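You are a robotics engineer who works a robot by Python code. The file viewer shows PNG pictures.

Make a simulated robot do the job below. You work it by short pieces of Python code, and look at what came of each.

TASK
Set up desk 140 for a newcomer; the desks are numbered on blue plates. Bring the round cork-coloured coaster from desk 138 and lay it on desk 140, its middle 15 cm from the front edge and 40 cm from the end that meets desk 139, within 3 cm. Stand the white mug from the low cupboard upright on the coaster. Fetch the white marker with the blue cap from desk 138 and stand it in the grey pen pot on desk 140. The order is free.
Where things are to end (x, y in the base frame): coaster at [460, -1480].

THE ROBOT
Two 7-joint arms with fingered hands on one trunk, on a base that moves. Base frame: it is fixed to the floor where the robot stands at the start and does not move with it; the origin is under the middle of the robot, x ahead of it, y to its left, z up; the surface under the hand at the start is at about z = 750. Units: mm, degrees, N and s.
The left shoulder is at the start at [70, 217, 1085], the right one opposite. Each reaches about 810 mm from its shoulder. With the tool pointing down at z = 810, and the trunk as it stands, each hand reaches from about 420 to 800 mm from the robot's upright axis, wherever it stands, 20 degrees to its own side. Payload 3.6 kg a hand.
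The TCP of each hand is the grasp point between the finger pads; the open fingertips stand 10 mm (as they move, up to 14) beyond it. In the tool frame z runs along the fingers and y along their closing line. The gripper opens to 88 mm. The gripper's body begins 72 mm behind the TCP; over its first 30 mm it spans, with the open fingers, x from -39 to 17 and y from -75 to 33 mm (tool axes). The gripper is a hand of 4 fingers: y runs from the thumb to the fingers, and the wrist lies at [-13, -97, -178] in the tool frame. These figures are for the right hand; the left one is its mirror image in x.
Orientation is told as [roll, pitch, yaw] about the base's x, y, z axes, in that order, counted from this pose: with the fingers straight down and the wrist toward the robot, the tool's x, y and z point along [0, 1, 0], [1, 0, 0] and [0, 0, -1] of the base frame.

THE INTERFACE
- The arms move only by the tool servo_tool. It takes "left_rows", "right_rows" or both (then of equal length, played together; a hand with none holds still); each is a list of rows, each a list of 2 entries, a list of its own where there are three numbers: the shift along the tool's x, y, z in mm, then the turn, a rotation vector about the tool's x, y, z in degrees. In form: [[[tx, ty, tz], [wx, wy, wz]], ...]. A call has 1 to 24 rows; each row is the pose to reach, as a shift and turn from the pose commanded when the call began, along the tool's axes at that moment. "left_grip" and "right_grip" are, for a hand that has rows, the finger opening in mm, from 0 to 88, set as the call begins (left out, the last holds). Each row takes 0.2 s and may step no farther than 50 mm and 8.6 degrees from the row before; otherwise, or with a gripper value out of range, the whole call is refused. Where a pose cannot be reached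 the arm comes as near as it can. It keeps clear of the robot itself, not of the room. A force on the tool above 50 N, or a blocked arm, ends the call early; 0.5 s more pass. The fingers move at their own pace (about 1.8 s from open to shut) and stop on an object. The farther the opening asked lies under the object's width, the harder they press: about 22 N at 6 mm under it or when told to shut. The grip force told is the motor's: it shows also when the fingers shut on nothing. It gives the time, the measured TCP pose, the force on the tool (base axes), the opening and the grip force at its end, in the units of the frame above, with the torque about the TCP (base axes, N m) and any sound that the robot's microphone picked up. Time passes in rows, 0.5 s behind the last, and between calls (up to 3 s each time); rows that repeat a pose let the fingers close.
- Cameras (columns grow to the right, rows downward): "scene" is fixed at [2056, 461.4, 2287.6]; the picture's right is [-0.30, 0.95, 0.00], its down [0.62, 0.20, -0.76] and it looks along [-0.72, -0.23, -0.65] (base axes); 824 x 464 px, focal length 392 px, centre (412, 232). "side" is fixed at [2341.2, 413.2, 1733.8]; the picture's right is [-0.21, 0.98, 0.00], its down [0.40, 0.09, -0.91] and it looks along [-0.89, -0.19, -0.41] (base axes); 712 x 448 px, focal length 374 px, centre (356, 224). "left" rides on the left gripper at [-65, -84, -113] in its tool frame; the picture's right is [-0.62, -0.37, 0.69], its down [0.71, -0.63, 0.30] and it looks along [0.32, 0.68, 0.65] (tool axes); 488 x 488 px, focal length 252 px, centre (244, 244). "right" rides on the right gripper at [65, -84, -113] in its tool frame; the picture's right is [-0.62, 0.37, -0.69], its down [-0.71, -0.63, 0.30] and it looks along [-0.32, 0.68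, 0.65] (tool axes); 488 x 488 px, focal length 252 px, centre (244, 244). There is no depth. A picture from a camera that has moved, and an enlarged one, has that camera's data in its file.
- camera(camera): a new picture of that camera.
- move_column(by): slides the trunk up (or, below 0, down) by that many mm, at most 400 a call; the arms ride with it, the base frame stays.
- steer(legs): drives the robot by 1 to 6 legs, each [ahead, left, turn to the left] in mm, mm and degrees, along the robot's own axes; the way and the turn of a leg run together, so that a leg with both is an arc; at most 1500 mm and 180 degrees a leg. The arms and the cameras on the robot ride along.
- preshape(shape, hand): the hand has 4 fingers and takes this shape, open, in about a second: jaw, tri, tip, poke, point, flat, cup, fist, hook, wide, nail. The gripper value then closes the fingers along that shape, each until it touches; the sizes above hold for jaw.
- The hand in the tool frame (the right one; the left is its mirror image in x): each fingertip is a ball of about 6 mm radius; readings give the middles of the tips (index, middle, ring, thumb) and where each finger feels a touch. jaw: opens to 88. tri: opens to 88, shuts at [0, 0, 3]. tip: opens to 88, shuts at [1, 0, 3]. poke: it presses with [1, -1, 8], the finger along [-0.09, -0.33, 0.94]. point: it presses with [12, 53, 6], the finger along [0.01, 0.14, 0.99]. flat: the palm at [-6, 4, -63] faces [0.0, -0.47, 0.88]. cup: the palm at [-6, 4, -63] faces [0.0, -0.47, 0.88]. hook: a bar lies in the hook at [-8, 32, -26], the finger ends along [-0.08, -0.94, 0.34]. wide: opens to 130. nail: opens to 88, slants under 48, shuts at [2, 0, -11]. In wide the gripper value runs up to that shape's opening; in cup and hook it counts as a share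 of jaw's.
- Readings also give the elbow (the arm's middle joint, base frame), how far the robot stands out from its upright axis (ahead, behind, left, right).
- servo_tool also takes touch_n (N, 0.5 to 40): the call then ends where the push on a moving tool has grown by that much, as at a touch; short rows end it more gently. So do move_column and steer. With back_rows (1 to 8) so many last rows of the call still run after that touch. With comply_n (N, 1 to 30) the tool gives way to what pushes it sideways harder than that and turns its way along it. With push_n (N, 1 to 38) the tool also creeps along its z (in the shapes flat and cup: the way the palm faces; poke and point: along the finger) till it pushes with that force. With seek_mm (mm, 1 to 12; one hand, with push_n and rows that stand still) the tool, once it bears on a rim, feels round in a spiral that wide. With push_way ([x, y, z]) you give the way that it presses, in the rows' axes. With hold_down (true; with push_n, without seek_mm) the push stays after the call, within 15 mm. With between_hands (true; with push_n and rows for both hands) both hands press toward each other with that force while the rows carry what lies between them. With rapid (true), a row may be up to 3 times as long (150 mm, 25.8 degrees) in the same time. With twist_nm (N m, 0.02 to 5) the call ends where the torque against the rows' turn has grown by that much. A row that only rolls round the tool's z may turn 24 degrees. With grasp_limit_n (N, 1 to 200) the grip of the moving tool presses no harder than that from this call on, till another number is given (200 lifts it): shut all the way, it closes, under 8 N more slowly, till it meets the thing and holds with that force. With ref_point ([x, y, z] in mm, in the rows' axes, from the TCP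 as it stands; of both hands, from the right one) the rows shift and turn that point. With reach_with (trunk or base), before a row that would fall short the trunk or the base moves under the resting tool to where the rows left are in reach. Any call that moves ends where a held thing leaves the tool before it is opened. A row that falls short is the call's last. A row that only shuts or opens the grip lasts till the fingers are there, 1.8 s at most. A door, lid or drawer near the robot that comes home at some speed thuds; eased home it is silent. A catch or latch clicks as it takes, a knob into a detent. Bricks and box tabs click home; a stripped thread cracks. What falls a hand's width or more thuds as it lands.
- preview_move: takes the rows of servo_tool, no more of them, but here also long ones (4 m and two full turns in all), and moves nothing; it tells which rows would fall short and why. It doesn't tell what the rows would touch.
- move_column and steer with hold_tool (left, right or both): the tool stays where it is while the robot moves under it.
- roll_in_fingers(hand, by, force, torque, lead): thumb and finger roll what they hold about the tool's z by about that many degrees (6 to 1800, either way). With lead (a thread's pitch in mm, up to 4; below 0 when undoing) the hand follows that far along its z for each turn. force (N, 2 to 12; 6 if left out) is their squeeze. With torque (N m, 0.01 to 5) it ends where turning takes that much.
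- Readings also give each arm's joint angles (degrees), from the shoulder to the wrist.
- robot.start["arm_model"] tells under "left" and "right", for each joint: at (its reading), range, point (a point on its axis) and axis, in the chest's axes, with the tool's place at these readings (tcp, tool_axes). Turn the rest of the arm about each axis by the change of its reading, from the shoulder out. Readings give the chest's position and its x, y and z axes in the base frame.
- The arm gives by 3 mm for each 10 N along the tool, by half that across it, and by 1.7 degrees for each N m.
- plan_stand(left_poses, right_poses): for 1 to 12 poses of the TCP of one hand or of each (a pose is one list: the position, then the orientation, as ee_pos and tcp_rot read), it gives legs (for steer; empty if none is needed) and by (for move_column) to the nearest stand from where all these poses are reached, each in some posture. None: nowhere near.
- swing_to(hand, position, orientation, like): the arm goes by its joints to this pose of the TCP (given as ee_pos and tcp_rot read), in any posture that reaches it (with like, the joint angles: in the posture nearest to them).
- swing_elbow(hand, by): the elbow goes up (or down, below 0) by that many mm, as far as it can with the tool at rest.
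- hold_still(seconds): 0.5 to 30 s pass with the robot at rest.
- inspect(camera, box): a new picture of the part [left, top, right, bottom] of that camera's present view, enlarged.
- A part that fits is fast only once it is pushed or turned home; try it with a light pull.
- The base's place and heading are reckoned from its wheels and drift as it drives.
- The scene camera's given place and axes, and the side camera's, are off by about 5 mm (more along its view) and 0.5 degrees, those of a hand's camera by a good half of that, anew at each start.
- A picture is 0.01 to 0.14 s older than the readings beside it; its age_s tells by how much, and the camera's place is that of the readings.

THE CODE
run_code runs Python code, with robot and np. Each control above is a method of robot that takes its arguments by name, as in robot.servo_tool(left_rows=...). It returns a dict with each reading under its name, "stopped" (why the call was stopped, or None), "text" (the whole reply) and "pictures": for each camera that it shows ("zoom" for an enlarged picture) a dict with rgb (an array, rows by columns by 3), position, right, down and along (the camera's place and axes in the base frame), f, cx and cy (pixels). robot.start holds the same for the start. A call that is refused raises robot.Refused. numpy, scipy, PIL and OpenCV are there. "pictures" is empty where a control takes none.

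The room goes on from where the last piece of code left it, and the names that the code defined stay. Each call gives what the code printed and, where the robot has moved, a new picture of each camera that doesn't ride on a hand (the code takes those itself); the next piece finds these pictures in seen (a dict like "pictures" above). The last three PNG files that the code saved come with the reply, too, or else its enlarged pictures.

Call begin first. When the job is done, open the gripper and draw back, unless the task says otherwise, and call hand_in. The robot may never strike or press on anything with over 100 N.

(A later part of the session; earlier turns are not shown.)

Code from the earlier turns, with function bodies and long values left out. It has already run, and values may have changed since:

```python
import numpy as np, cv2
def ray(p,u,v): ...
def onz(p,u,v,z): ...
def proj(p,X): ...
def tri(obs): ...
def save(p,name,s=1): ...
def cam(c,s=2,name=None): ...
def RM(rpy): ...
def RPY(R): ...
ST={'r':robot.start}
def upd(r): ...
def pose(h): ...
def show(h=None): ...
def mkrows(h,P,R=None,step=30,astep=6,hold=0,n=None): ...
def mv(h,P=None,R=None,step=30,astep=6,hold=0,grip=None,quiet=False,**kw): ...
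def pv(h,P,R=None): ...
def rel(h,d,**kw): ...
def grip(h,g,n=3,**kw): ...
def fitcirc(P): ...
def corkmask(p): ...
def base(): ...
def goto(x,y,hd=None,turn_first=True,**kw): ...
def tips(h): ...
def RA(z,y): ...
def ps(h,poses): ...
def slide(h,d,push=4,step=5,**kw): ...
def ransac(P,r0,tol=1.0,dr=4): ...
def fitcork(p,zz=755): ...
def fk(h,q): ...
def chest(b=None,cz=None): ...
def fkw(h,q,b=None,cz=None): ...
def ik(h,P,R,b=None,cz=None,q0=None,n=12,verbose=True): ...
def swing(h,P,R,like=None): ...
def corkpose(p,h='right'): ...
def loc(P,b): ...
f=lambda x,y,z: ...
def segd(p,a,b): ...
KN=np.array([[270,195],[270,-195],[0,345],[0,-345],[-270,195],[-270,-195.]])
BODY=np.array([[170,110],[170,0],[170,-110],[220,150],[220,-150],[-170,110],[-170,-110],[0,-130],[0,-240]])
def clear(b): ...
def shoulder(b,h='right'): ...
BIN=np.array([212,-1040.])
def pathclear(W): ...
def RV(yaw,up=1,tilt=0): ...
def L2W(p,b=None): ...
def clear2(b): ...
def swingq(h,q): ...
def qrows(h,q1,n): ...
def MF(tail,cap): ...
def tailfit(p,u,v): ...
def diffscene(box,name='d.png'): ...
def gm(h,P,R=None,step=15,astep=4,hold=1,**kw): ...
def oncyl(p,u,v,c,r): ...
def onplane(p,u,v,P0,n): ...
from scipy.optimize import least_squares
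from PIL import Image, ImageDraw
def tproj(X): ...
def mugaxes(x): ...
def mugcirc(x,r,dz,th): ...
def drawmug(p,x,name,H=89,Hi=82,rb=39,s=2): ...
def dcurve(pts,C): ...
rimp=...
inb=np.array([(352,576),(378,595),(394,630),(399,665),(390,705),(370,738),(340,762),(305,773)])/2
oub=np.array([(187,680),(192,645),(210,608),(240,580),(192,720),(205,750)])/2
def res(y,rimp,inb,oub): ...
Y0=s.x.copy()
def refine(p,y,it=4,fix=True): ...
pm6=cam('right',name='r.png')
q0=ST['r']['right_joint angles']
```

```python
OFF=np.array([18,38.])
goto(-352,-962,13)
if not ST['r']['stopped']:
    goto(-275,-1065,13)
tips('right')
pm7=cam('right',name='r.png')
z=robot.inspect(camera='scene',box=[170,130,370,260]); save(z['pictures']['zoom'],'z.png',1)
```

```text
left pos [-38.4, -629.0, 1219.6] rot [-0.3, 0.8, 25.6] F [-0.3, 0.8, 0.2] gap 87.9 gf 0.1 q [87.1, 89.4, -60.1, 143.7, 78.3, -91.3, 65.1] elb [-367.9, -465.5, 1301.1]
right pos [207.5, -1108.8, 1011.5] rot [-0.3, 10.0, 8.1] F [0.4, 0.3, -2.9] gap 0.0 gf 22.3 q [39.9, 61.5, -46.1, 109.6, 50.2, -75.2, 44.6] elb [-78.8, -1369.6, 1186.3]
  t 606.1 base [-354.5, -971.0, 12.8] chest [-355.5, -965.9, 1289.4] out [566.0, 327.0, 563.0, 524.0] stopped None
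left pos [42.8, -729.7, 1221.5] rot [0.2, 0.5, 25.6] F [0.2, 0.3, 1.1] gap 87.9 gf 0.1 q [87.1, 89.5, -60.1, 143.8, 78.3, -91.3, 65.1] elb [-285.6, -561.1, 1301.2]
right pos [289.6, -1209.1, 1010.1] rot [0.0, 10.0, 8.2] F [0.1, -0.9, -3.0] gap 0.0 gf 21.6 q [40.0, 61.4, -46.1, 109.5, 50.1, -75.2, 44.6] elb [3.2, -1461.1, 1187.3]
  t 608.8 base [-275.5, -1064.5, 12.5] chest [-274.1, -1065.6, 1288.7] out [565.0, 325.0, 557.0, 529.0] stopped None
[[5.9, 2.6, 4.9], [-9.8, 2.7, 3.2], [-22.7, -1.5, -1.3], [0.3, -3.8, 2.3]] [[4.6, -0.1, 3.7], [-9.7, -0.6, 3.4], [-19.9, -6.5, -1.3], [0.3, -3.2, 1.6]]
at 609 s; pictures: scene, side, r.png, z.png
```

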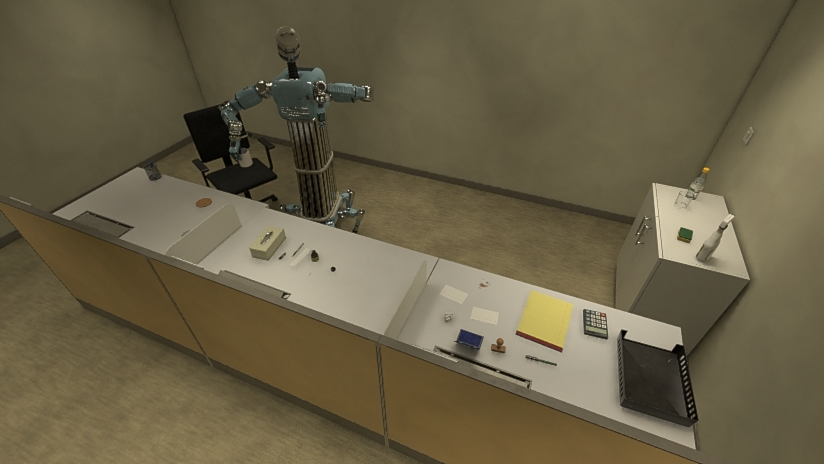

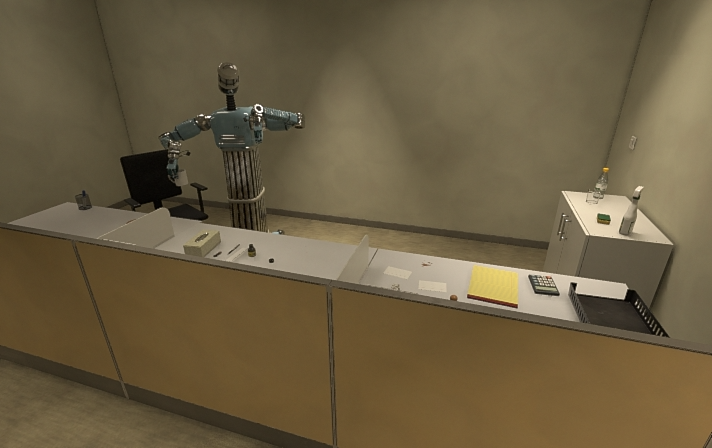

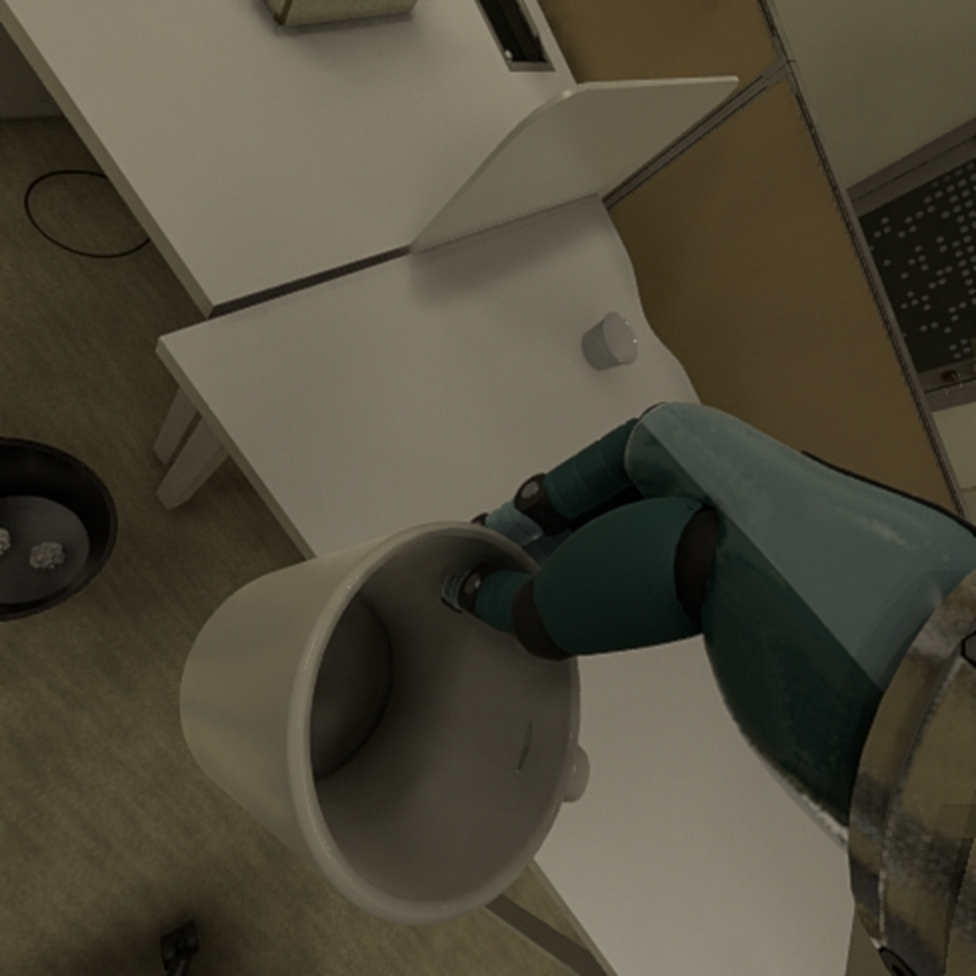

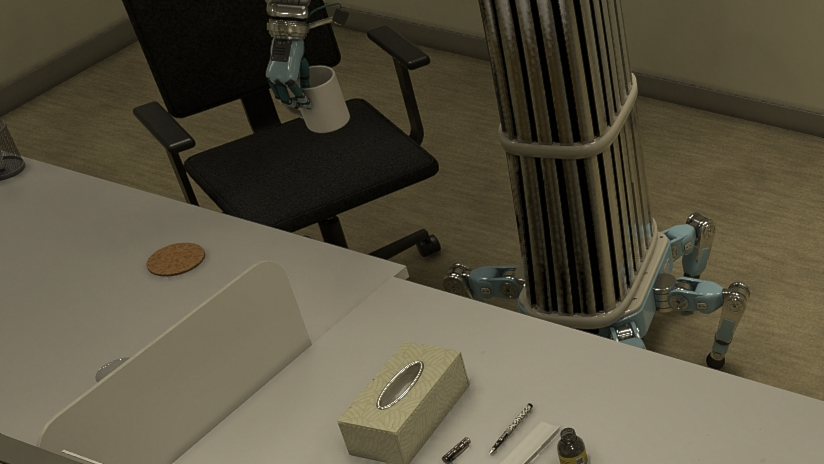

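```python
print('corner',onz(pm7,160/2,337/2,742.3))
for q in [(316,555),(535,858),(612,970)]: print('edge',onz(pm7,q[0]/2,q[1]/2,742.3))
print('wheel',onz(pm7,180/2,942/2,30))
pts=np.array([onz(pm7,u/2,v/2,250) for u,v in [(0,437),(45,444),(85,465),(110,495),(117,525),(105,565),(70,597),(30,615),(0,620)]]);print(fitcirc(pts))
def manfit(rimp,inb,oub,y=Y0):
    rimp,inb,oub=[np.array(a,float)/2 for a in (rimp,inb,oub)]
    s=least_squares(lambda z:res(np.r_[z,y[5:]],rimp,inb,oub)[:-2],y[:5],diff_step=1e-3)
    yy=np.r_[s.x,y[5:]];c,Rm=mugaxes(yy)
    print(yy[:5].round(1),'err',np.abs(s.fun).mean().round(2),'depth',round(float((np.array([0,-3,2.])-c)@Rm[:,2]),1),'bottom',(c+Rm[:,2]*yy[6]).round(1))
    return yy
y=manfit(rimp*2,inb*2,oub*2)
y3=manfit([(440,518),(400,526),(360,553),(330,590),(305,640),(289,700),(287,750),(295,805),(315,858),(345,893),(385,911),(420,912),(470,893),(510,862),(545,815),(565,765),(573,710)],[(352,583),(375,605),(388,635),(391,670),(383,705),(365,740),(335,766),(308,777)],[(175,695),(180,655),(197,620),(225,590),(181,735),(195,762)])
y7=manfit([(450,527),(410,534),(370,562),(340,600),(315,650),(301,705),(299,760),(307,812),(327,862),(355,896),(395,914),(430,913),(480,893),(518,858),(550,812),(570,760),(577,705)],[(360,598),(378,615),(390,645),(393,675),(385,710),(366,743),(340,767),(317,778)],[(180,700),(186,660),(203,625),(230,595),(186,738),(200,765)])
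drawmug(pm7,y7,'a.png',H=y7[6],Hi=y7[5],rb=y7[8])
```

```text
corner [  360.6 -1029.1   742.3]
edge [  348.8 -1218.5   742.3]
edge [  328.7 -1565.4   742.3]
edge [  316.4 -1722.6   742.3]
wheel [    1.4 -1687.4    30. ]
(array([  225.1, -1011.7]), np.float64(118.00585352053909), np.float64(0.7263431370841922))
[  2.9 -42.3 -24.3  -9.    0.5] err 0.75 depth 32.1 bottom [  3.7 -28.4  63.4]
[  2.4 -42.2 -24.9  -6.9   1.9] err 0.65 depth 31.3 bottom [  5.4 -31.6  63.2]
[ -0.6 -41.7 -23.3  -6.4   2.3] err 0.78 depth 29.5 bottom [  2.9 -31.7  64.9]
at 609 s; pictures: a.png
```

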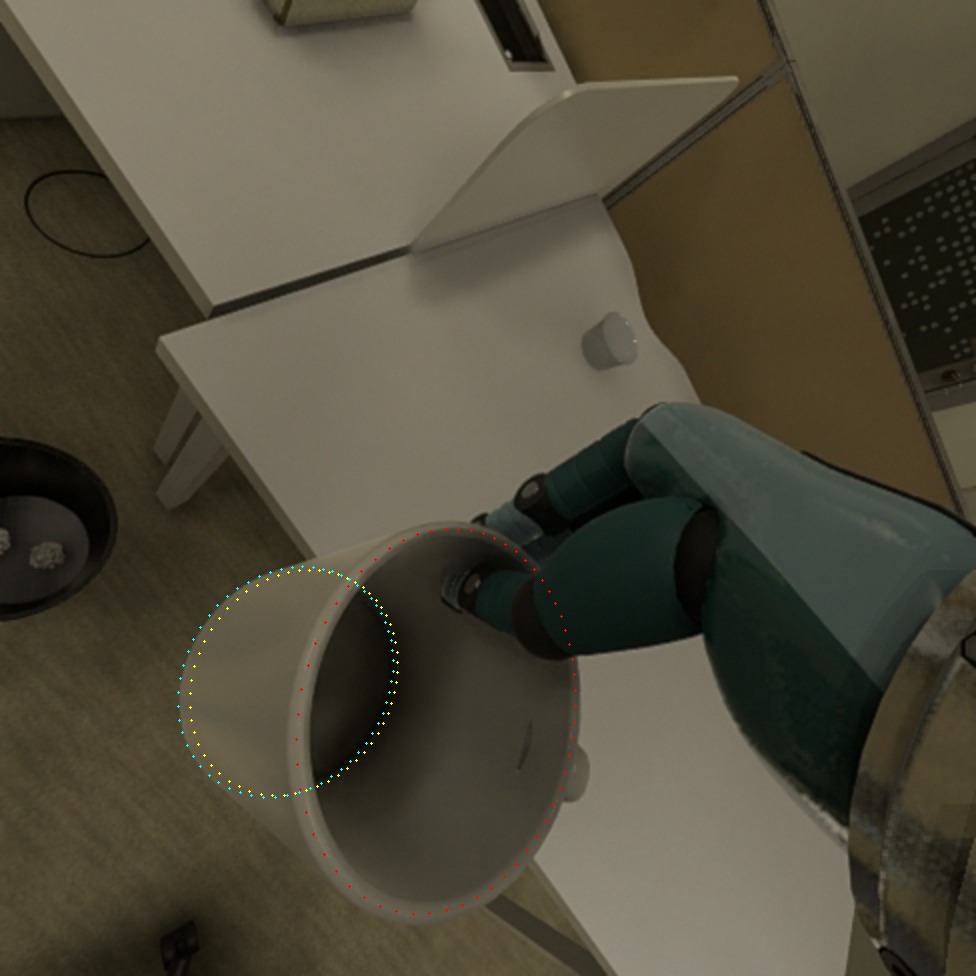

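```python
goto(-200,-1112,13)
tips('right')
if not ST['r']['stopped']:
    r=upd(robot.move_column(by=-115)); show('right'); tips('right')
pm8=cam('right',name='r.png')
```

```text
left pos [117.2, -772.9, 1219.6] rot [0.1, 0.6, 26.2] F [0.0, -0.6, 0.2] gap 87.9 gf 0.1 q [87.1, 89.6, -60.0, 143.8, 78.3, -91.3, 65.1] elb [-214.6, -604.6, 1301.7]
right pos [367.8, -1250.7, 1009.1] rot [0.0, 10.1, 8.6] F [-0.1, 0.3, -2.7] gap 0.0 gf 22.0 q [40.0, 61.4, -46.1, 109.5, 50.1, -75.3, 44.6] elb [82.4, -1505.0, 1184.6]
  t 611.2 base [-198.6, -1112.3, 13.3] chest [-195.7, -1112.1, 1288.4] out [567.0, 321.0, 557.0, 529.0] stopped None
[[3.9, 3.3, 3.5], [-9.4, 2.0, 2.3], [-22.0, -4.2, -1.4], [0.3, -3.8, 2.3]] [[4.3, -0.5, 3.9], [-7.5, -1.7, 2.2], [-17.8, -6.5, -2.3], [-0.2, -2.9, 2.1]]
right pos [364.9, -1249.4, 895.9] rot [-0.1, 9.9, 8.6] F [-0.3, 0.0, -2.8] gap 0.0 gf 21.9 q [40.0, 61.4, -46.4, 109.3, 50.0, -74.9, 44.6] elb [81.0, -1506.1, 1071.2]
  t 613.2 base [-199.1, -1112.0, 13.3] chest [-200.5, -1111.3, 1176.5] out [565.0, 322.0, 560.0, 527.0] stopped None
[[3.9, 3.3, 3.5], [-8.9, 0.9, 2.3], [-21.7, -5.4, -1.3], [0.3, -3.8, 2.3]] [[3.9, -0.1, 3.7], [-7.9, -1.7, 4.0], [-18.2, -7.7, -2.2], [-0.1, -3.9, 2.5]]
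at 613 s; pictures: scene, side, r.png
```

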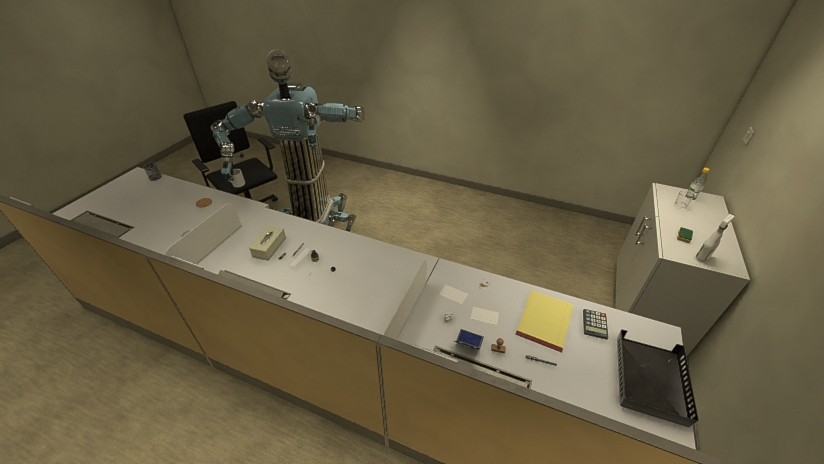

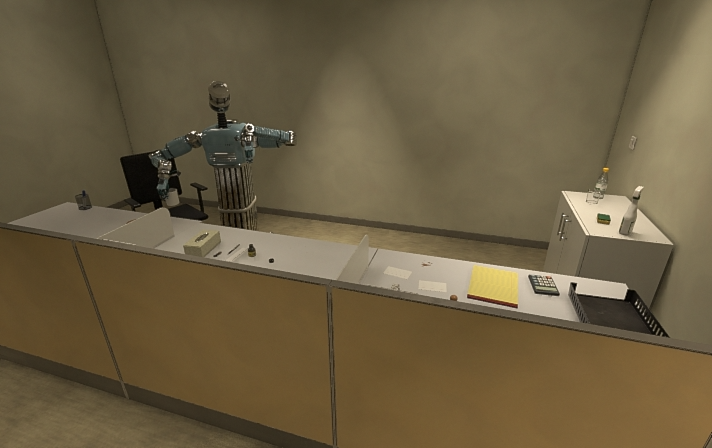

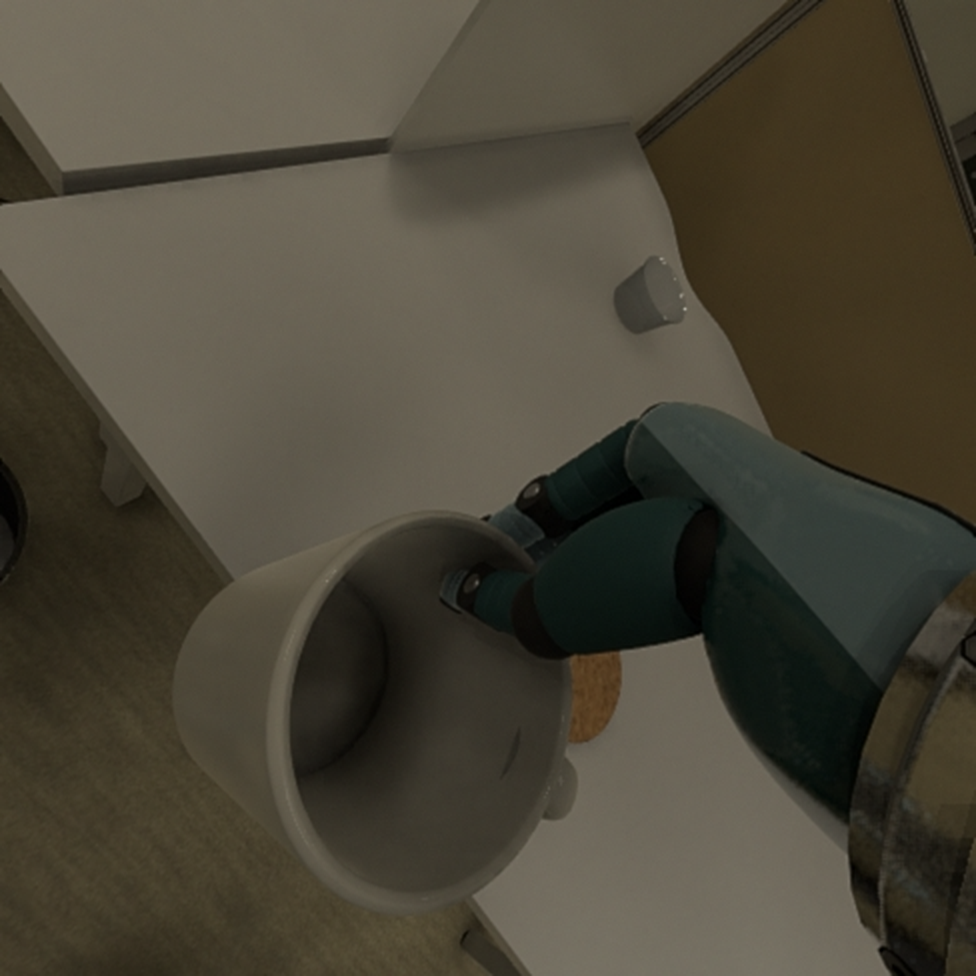

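```python
C=np.array([478,-1441,747.])
th=np.radians(np.arange(0,360,30))
ring=C+np.c_[49*np.cos(th),49*np.sin(th),0*th]
for P in [(440,-1510,880),(400,-1500,870),(420,-1520,860),(400,-1520,850),(420,-1540,850)]:
  for yaw in (0,-10):
    R=RM([0,7,yaw]); q=tproj((ring-np.array(P))@R)
    print(P,yaw,q.min(0).round(),q.max(0).round())
print(fitcork(pm8,747))
```

```text
(440, -1510, 880) 0 [ 69. 179.] [172. 274.]
(440, -1510, 880) -10 [ 49. 183.] [162. 281.]
(400, -1500, 870) 0 [116. 164.] [203. 251.]
(400, -1500, 870) -10 [ 94. 160.] [191. 250.]
(420, -1520, 860) 0 [ 83. 152.] [185. 248.]
(420, -1520, 860) -10 [ 57. 152.] [172. 253.]
(400, -1520, 850) 0 [104. 139.] [200. 232.]
(400, -1520, 850) -10 [ 76. 134.] [185. 233.]
(420, -1540, 850) 0 [ 65. 129.] [177. 230.]
(420, -1540, 850) -10 [ 31. 128.] [160. 236.]
(array([  486. , -1435.8]), 45.3, 0.41)
at 613 s; pictures: none, as the robot has not moved
```

```python
gm('right',[430,-1350,885],RM([0,8,4]),step=12,astep=3,hold=0)
gm('right',[430,-1515,865],RM([0,7,0]),step=12,astep=3,hold=2)
tips('right')
pm9=cam('right',name='r.png')
print(fitcork(pm9,747))
z=robot.inspect(camera='side',box=[120,160,200,240]); save(z['pictures']['zoom'],'z.png',1); zs=z['pictures']['zoom']
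z=robot.inspect(camera='scene',box=[150,150,260,230]); save(z['pictures']['zoom'],'z2.png',1); zc=z['pictures']['zoom']
```

```text
right pos [432.2, -1349.2, 885.8] rot [-0.1, 8.1, 4.0] F [0.0, 0.6, -2.8] gap 0.0 gf 22.4 q [39.4, 64.4, -42.7, 92.3, 55.7, -65.4, 31.7] elb [78.3, -1517.4, 1081.1]
  t 615.8 base [-199.1, -1112.0, 13.3] chest [-199.2, -1111.0, 1176.6] out [605.0, 321.0, 559.0, 530.0] stopped None
right pos [429.0, -1517.2, 864.1] rot [0.1, 6.8, 0.1] F [-0.5, -0.9, -2.7] gap 0.0 gf 22.4 q [28.8, 76.9, -38.0, 77.6, 74.7, -49.6, 11.5] elb [35.5, -1550.4, 1115.1]
  t 619.2 base [-199.1, -1112.0, 13.3] chest [-199.3, -1111.0, 1176.6] out [562.0, 321.0, 559.0, 584.0] stopped None
[[6.4, 4.3, 3.0], [-9.1, 2.4, 3.3], [-21.8, -6.0, -3.8], [-0.4, -4.2, 1.5]] [[5.7, 1.4, 4.2], [-7.9, -1.9, 3.0], [-19.1, -8.2, -4.2], [-0.4, -2.7, 0.9]]
(array([  486. , -1437.6]), 48.0, 0.93)
at 619 s; pictures: scene, side, r.png, z.png, z2.png
```

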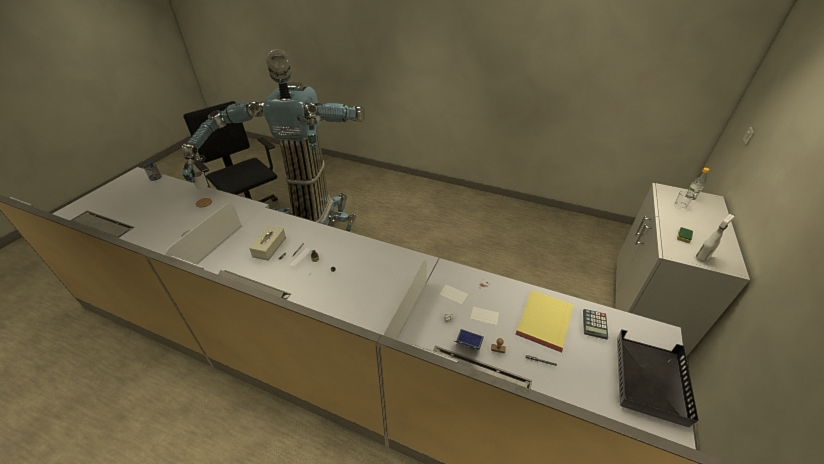

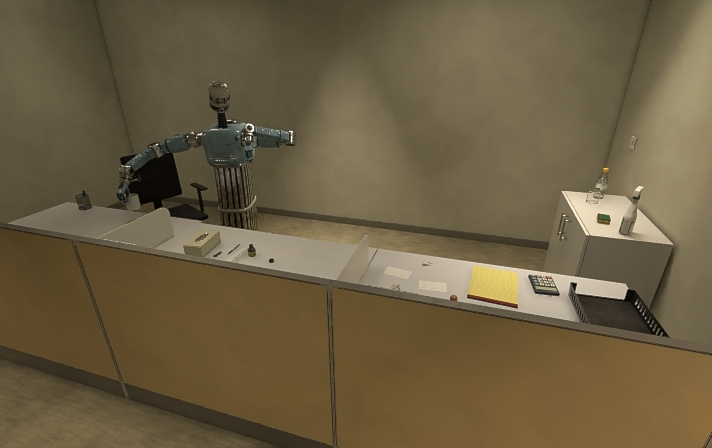

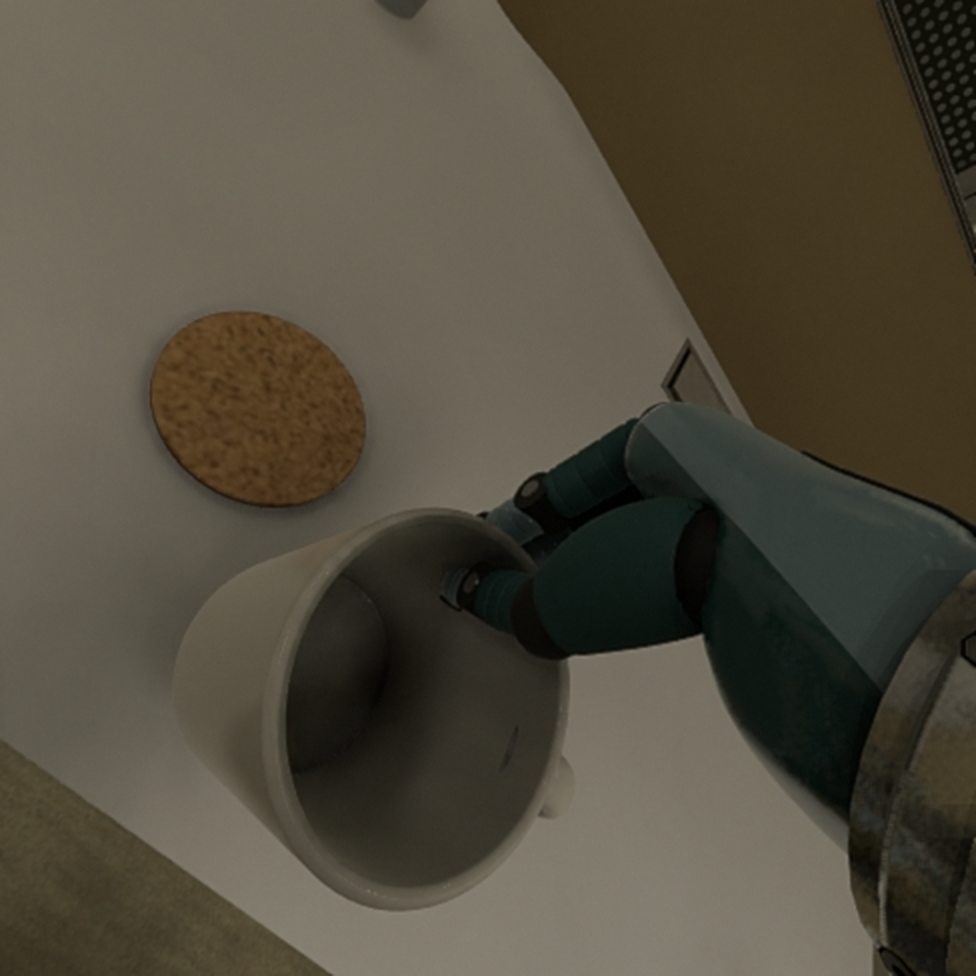

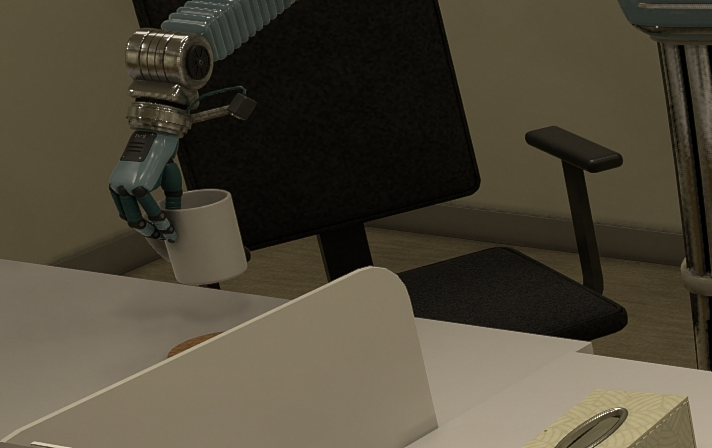

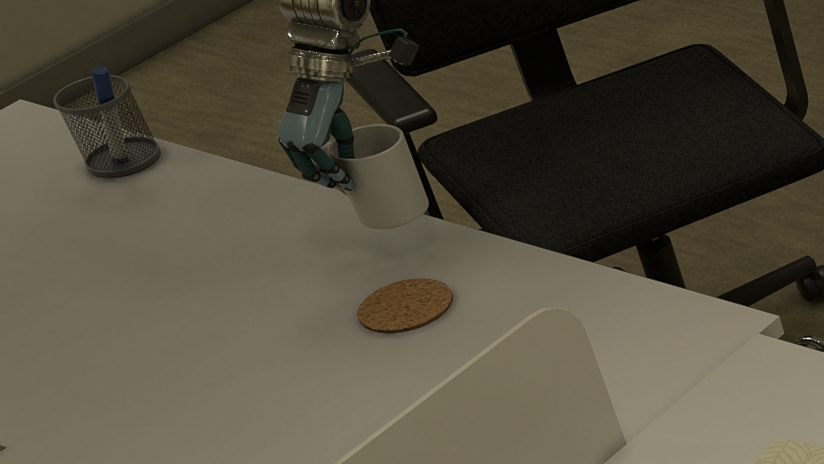

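```python
y9=manfit([(430,514),(390,523),(350,550),(320,585),(293,635),(277,690),(274,740),(282,795),(302,848),(332,884),(370,902),(405,903),(455,887),(497,858),(533,812),(555,760),(565,705)],[(345,577),(368,596),(383,630),(387,665),(378,702),(358,738),(330,760),(297,769)],[(174,688),(179,650),(196,614),(226,583),(180,725),(194,755)])
Pq,Rq=pose('right');c,Rm=mugaxes(y9)
top=Pq+Rq@c;ax=Rq@Rm[:,2];bot=top+ax*y9[6]
print('top',top,'bottom',bot,'axis',np.round(ax*57.3,1))
def over(p,top,ax,name,shift=None):
    im=Image.fromarray(p['rgb']);W,H_=im.size;im=im.resize((W*2,H_*2),Image.BICUBIC);d=ImageDraw.Draw(im)
    e1=np.cross(ax,[0,1,0]);e1/=np.linalg.norm(e1);e2=np.cross(ax,e1)
    t0=np.array(proj(p,top));sh=np.zeros(2) if shift is None else np.array(shift)-t0
    for dz,r in((0,39),(89,38)):
        for t in np.radians(np.arange(0,360,8)):
            u,v=(np.array(proj(p,top+ax*dz+r*(e1*np.cos(t)+e2*np.sin(t))))+sh)*2;d.ellipse([u-1,v-1,u+1,v+1],fill='red')
    u,v=(t0+sh)*2
    im.crop((int(u-200),int(v-120),int(u+200),int(v+260))).resize((800,760),Image.BICUBIC).save(name)
over(zs,top,ax,'a.png',shift=(197,200))
over(zc,top,ax,'b.png',shift=(365,143))
drawmug(pm9,y9,'c.png',H=y9[6],Hi=y9[5],rb=y9[8])
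```

```text
[  3.9 -42.  -22.7  -7.8   1.8] err 0.81 depth 29.7 bottom [  6.7 -30.   65.3]
top [  390.  -1513.4   891.7] bottom [  391.5 -1510.5   802.9] axis [  1.    1.9 -57.3]
at 619 s; pictures: a.png, b.png, c.png
```

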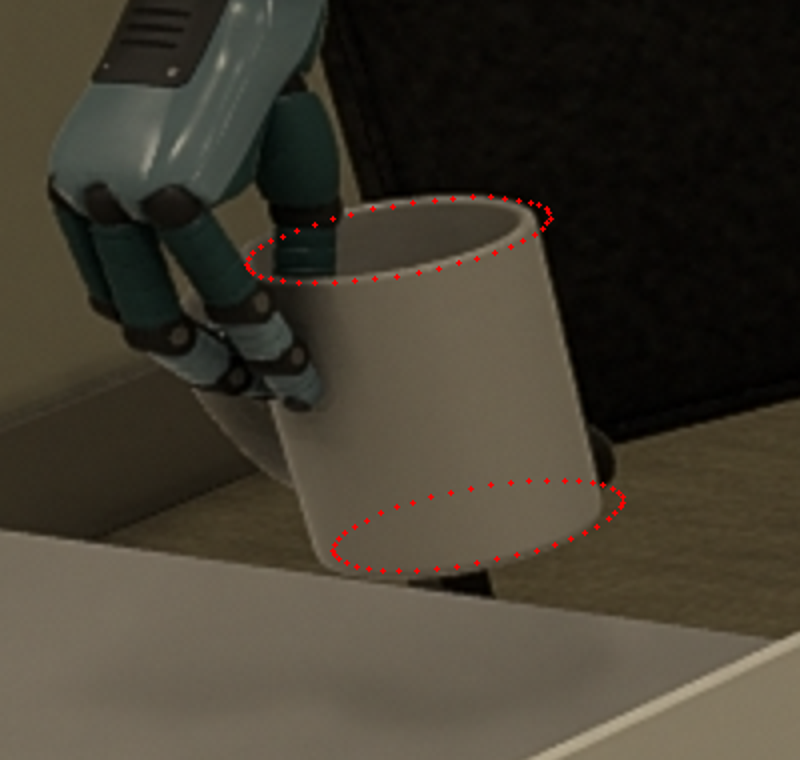

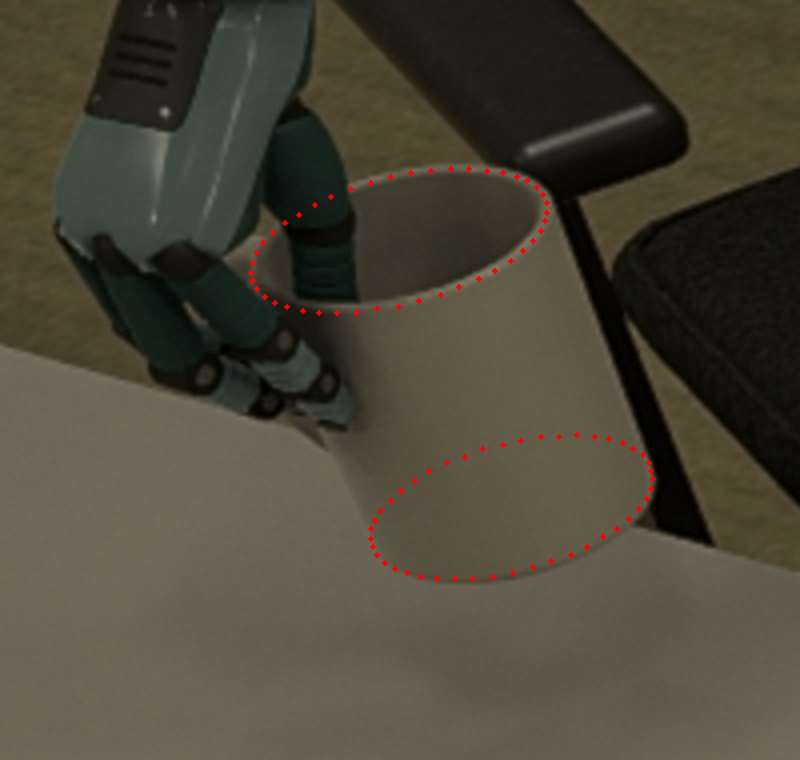

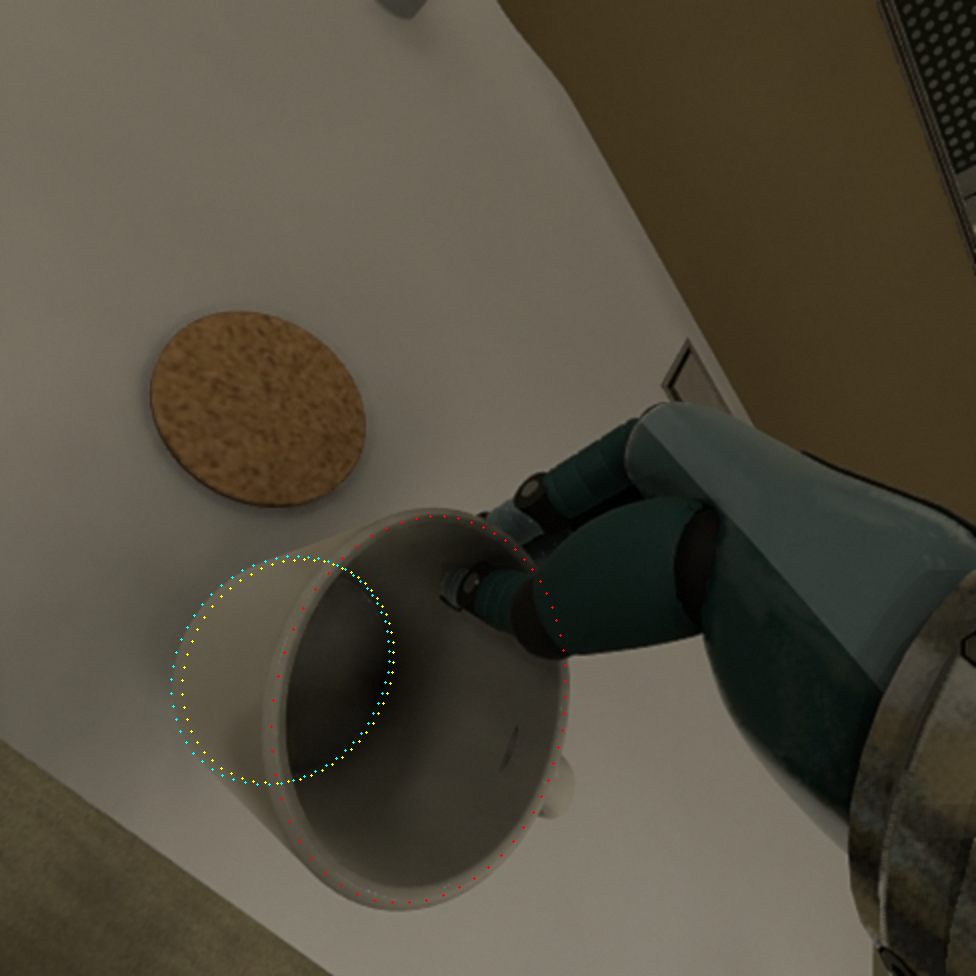

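```python
Rt=RM([-0.7,7.5,0]);c,Rm=mugaxes(y9);bt=c+Rm[:,2]*y9[6]
Cc=np.array([486,-1437.6,747.])
Pt=Cc-Rt@bt;print(Pt)
gm('right',Pt+[0,0,45],Rt,step=10,astep=3,hold=0)
gm('right',Pt+[0,0,20],Rt,step=6,astep=3,hold=2)
tips('right')
pm10=cam('right',name='r.png')
z=robot.inspect(camera='scene',box=[165,170,245,225]); save(z['pictures']['zoom'],'z2.png',1); zc=z['pictures']['zoom']
```

```text
[  524.2 -1443.5   807.9]
right pos [523.1, -1443.2, 851.0] rot [-0.9, 7.8, 0.0] F [0.0, 0.5, -3.1] gap 0.0 gf 22.3 q [52.2, 48.8, -42.3, 50.4, 57.0, -58.3, 6.2] elb [128.2, -1455.7, 1069.6]
  t 622.2 base [-199.1, -1112.0, 13.3] chest [-198.9, -1110.8, 1176.6] out [672.0, 321.0, 559.0, 533.0] stopped None
right pos [524.8, -1443.9, 828.4] rot [-0.6, 7.1, -0.1] F [-0.5, -1.2, -2.7] gap 0.0 gf 21.6 q [51.2, 46.6, -42.2, 46.5, 56.9, -54.5, 4.5] elb [129.4, -1448.4, 1058.2]
  t 623.6 base [-199.1, -1112.0, 13.3] chest [-199.7, -1111.4, 1176.6] out [672.0, 321.0, 559.0, 534.0] stopped None
[[6.4, 4.3, 3.0], [-8.2, 1.6, 3.4], [-22.3, -6.4, -2.8], [1.0, -3.6, 2.5]] [[6.1, 1.3, 4.3], [-6.9, -2.7, 3.0], [-18.4, -9.1, -3.1], [-0.2, -3.5, 2.7]]
at 624 s; pictures: scene, side, r.png, z2.png
```

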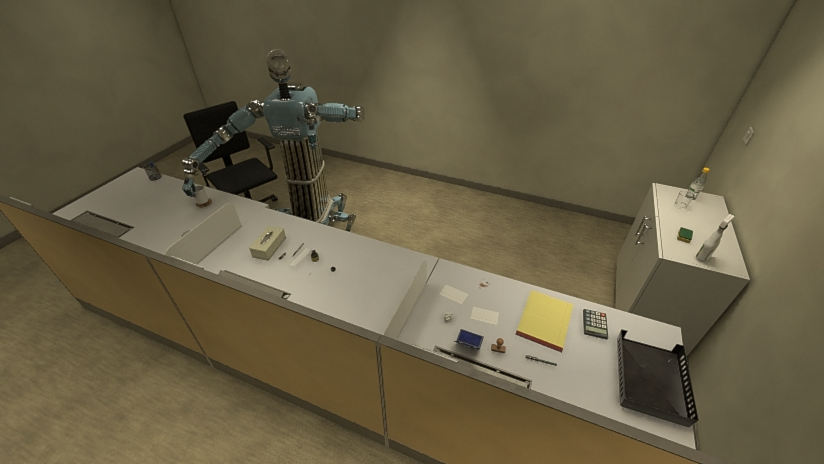

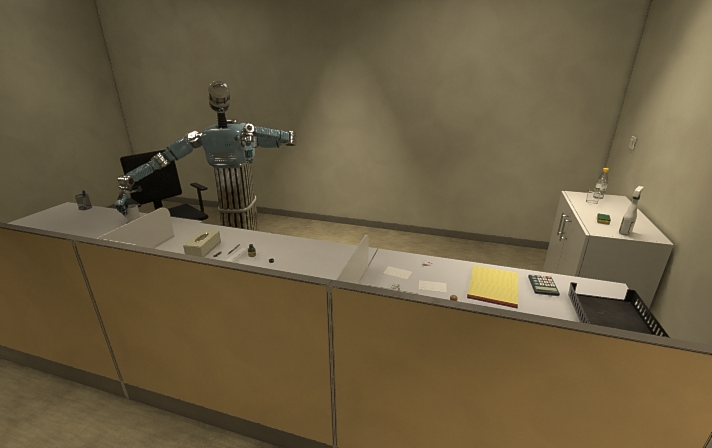

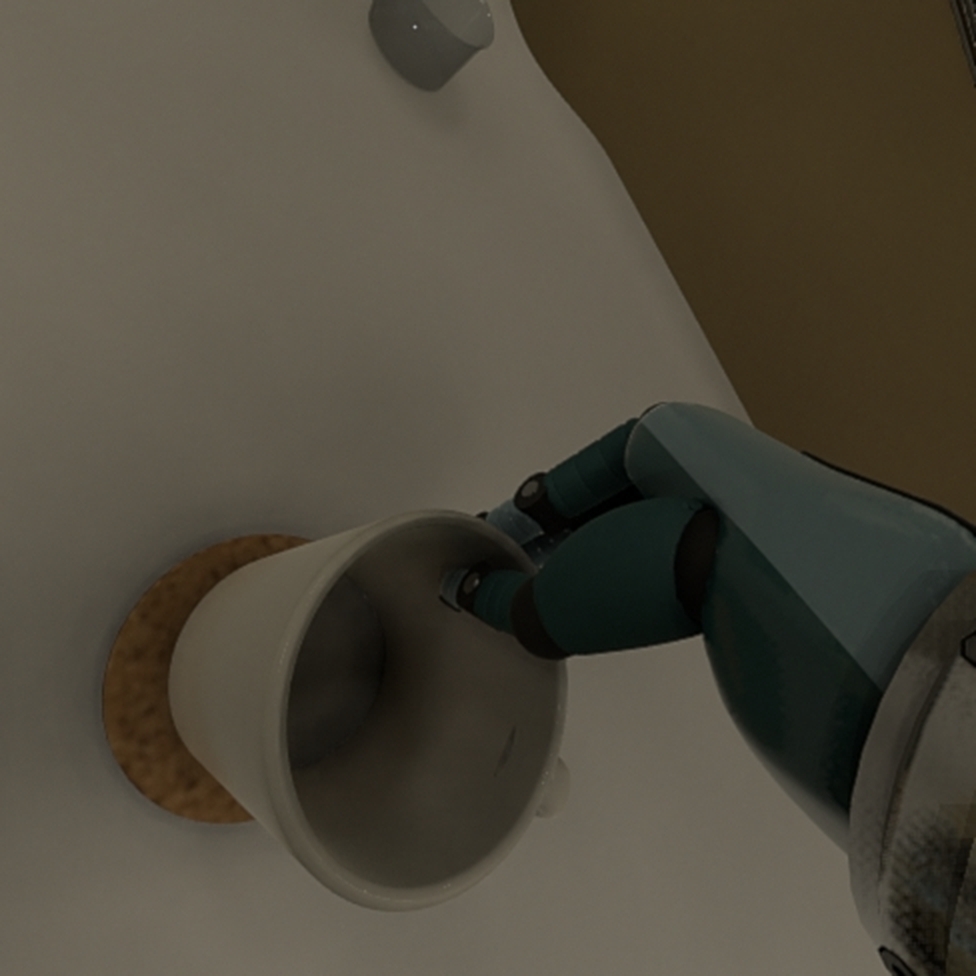

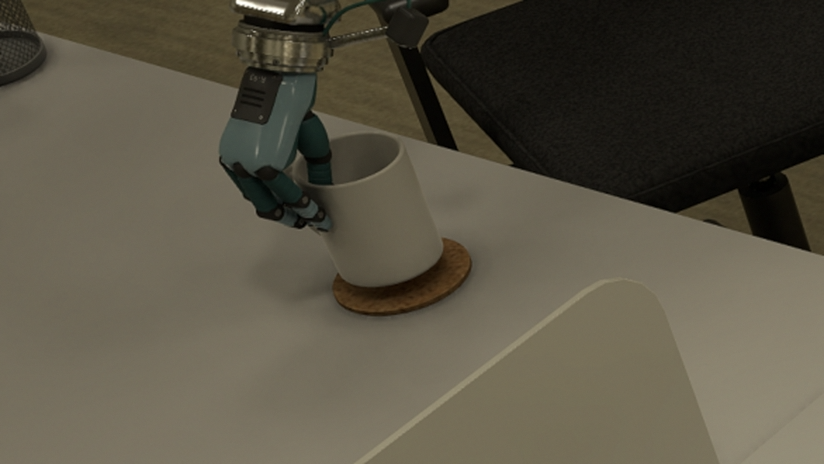

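```python
print(fitcork(pm10,747))
P=pose('right')[0]
r=gm('right',[524.5,-1442.5,802],Rt,step=1.5,astep=3,hold=0,touch_n=2.5)
tips('right')
r=upd(robot.hold_still(seconds=0.6));print(r['right_mean force'],r['right_torque'])
pm11=cam('right',name='r.png')
z=robot.inspect(camera='scene',box=[175,180,235,220]); save(z['pictures']['zoom'],'z2.png',1); zc=z['pictures']['zoom']
```

```text
(array([  477.8, -1439.2]), 39.5, 0.47)
right pos [525.0, -1441.3, 815.4] rot [-0.5, 7.7, -0.1] F [0.1, 0.6, -2.5] gap 0.0 gf 21.8 q [51.4, 44.8, -42.1, 43.3, 57.1, -53.5, 3.0] elb [128.6, -1439.5, 1060.5]
  t 626.4 base [-199.1, -1112.0, 13.3] chest [-199.4, -1110.9, 1176.6] out [673.0, 321.0, 559.0, 533.0] stopped stopped in row 11 (right hand): the force on the tool changed by as much as was asked; the commanded pose now lies on the row's line, as far along as the tool got
[[6.3, 2.8, 4.5], [-8.2, 1.6, 3.4], [-22.6, -5.2, -4.1], [0.2, -4.1, 2.1]] [[5.3, -0.4, 4.3], [-7.1, -2.5, 2.3], [-18.8, -7.1, -4.4], [0.1, -2.7, 0.3]]
[0.29, 0.1, -1.92] [-0.04, -0.08, 0.03]
at 627 s; pictures: scene, side, r.png, z2.png
```

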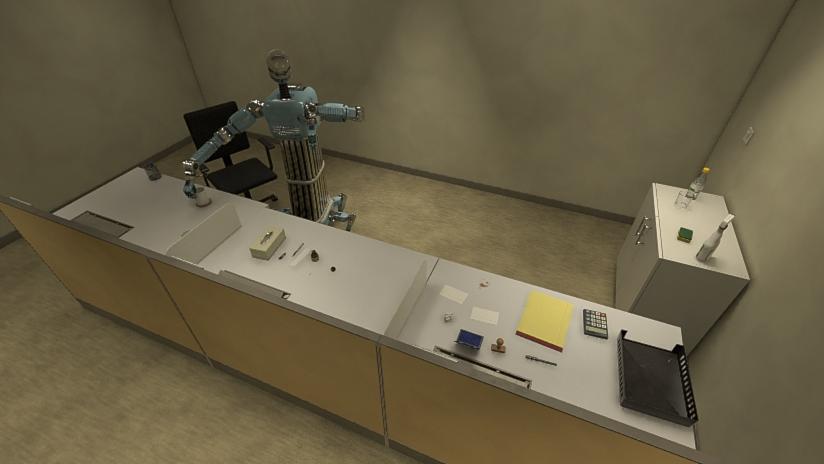

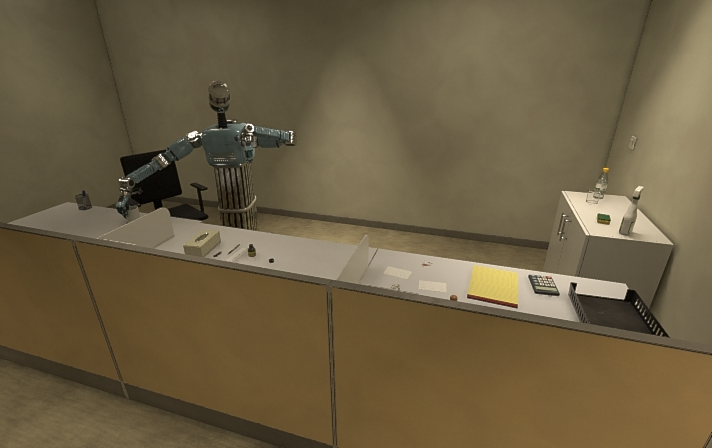

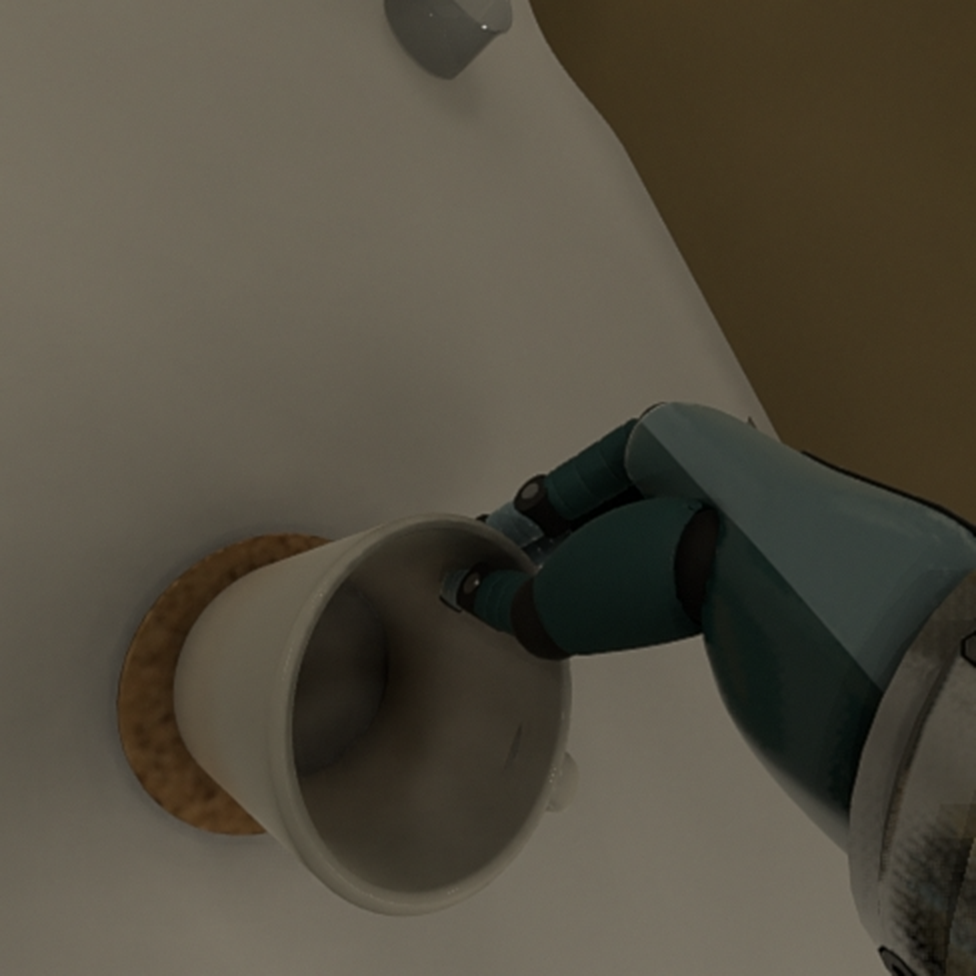

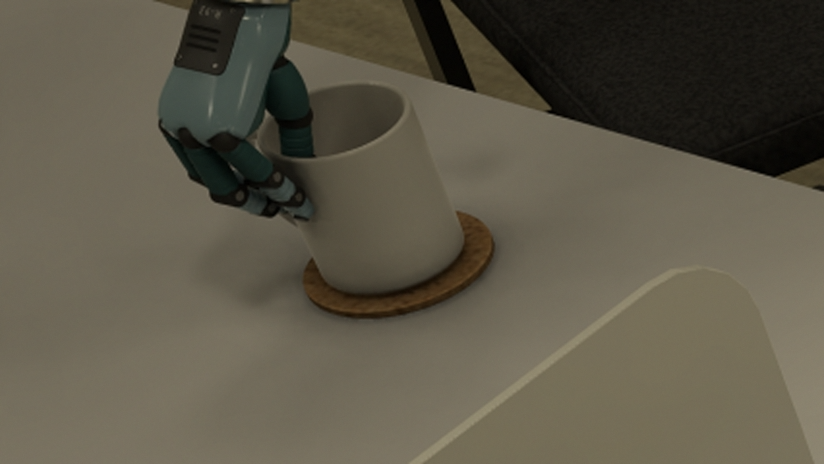

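```python
cp=np.array([onz(pm11,u/2,v/2,747) for u,v in [(325,540),(280,533),(230,545),(180,577),(140,625),(120,685),(122,745),(145,793),(185,825),(230,835),(262,832)]])
print('coaster',fitcirc(cp))
for zz in (748,752):
  mp=np.array([onz(pm11,u/2,v/2,zz) for u,v in [(174,692),(180,652),(197,616),(226,586),(180,730),(196,760)]])
  print('mug',zz,fitcirc(mp), np.linalg.norm(mp[:,:2]-fitcirc(cp)[0],axis=1).round(1), np.degrees(np.arctan2(*(mp[:,:2]-fitcirc(cp)[0]).T[::-1])).round())
cs=np.array([onz(zc,u,v,747) for u,v in [(460,212),(482,220),(493,240),(485,264),(455,289),(415,306),(370,314),(330,307),(308,290),(304,274),(312,260)]])
print('scene coaster',fitcirc(cs))
for zz in (748,752):
  ms=np.array([onz(zc,u,v,zz) for u,v in [(464,243),(452,262),(425,280),(390,292),(355,293),(332,287)]])
  print('scene mug',zz,fitcirc(ms),np.linalg.norm(ms[:,:2]-fitcirc(cs)[0],axis=1).round(1), np.degrees(np.arctan2(*(ms[:,:2]-fitcirc(cs)[0]).T[::-1])).round())
```

```text
coaster (array([  487.2, -1437.4]), np.float64(49.413315891672696), np.float64(0.22728862882221332))
mug 748 (array([  490.7, -1439.8]), np.float64(39.632818812322895), np.float64(0.13830651425223917)) [35.3 35.9 36.9 37.7 35.3 35.8] [134. 115.  97.  77. 153. 170.]
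mug 752 (array([  490. , -1438.5]), np.float64(38.800633640379615), np.float64(0.13540244046235717)) [35.9 36.6 37.5 38.1 35.7 35.9] [133. 115.  97.  79. 151. 168.]
scene coaster (array([  472.8, -1488.3]), np.float64(50.14262810274885), np.float64(0.54289539456003))
scene mug 748 (array([  469.9, -1495.3]), np.float64(38.07764865375908), np.float64(0.3036201948801383)) [34.6 31.4 30.3 32.2 34.5 38.1] [134. 103.  66.  31.  -3. -28.]
scene mug 752 (array([  474.1, -1490.2]), np.float64(37.97871997447959), np.float64(0.3028313661067223)) [35.8 35.7 36.5 38.4 38.6 39.8] [124.  94.  64.  34.   5. -19.]
at 627 s; pictures: none, as the robot has not moved
```

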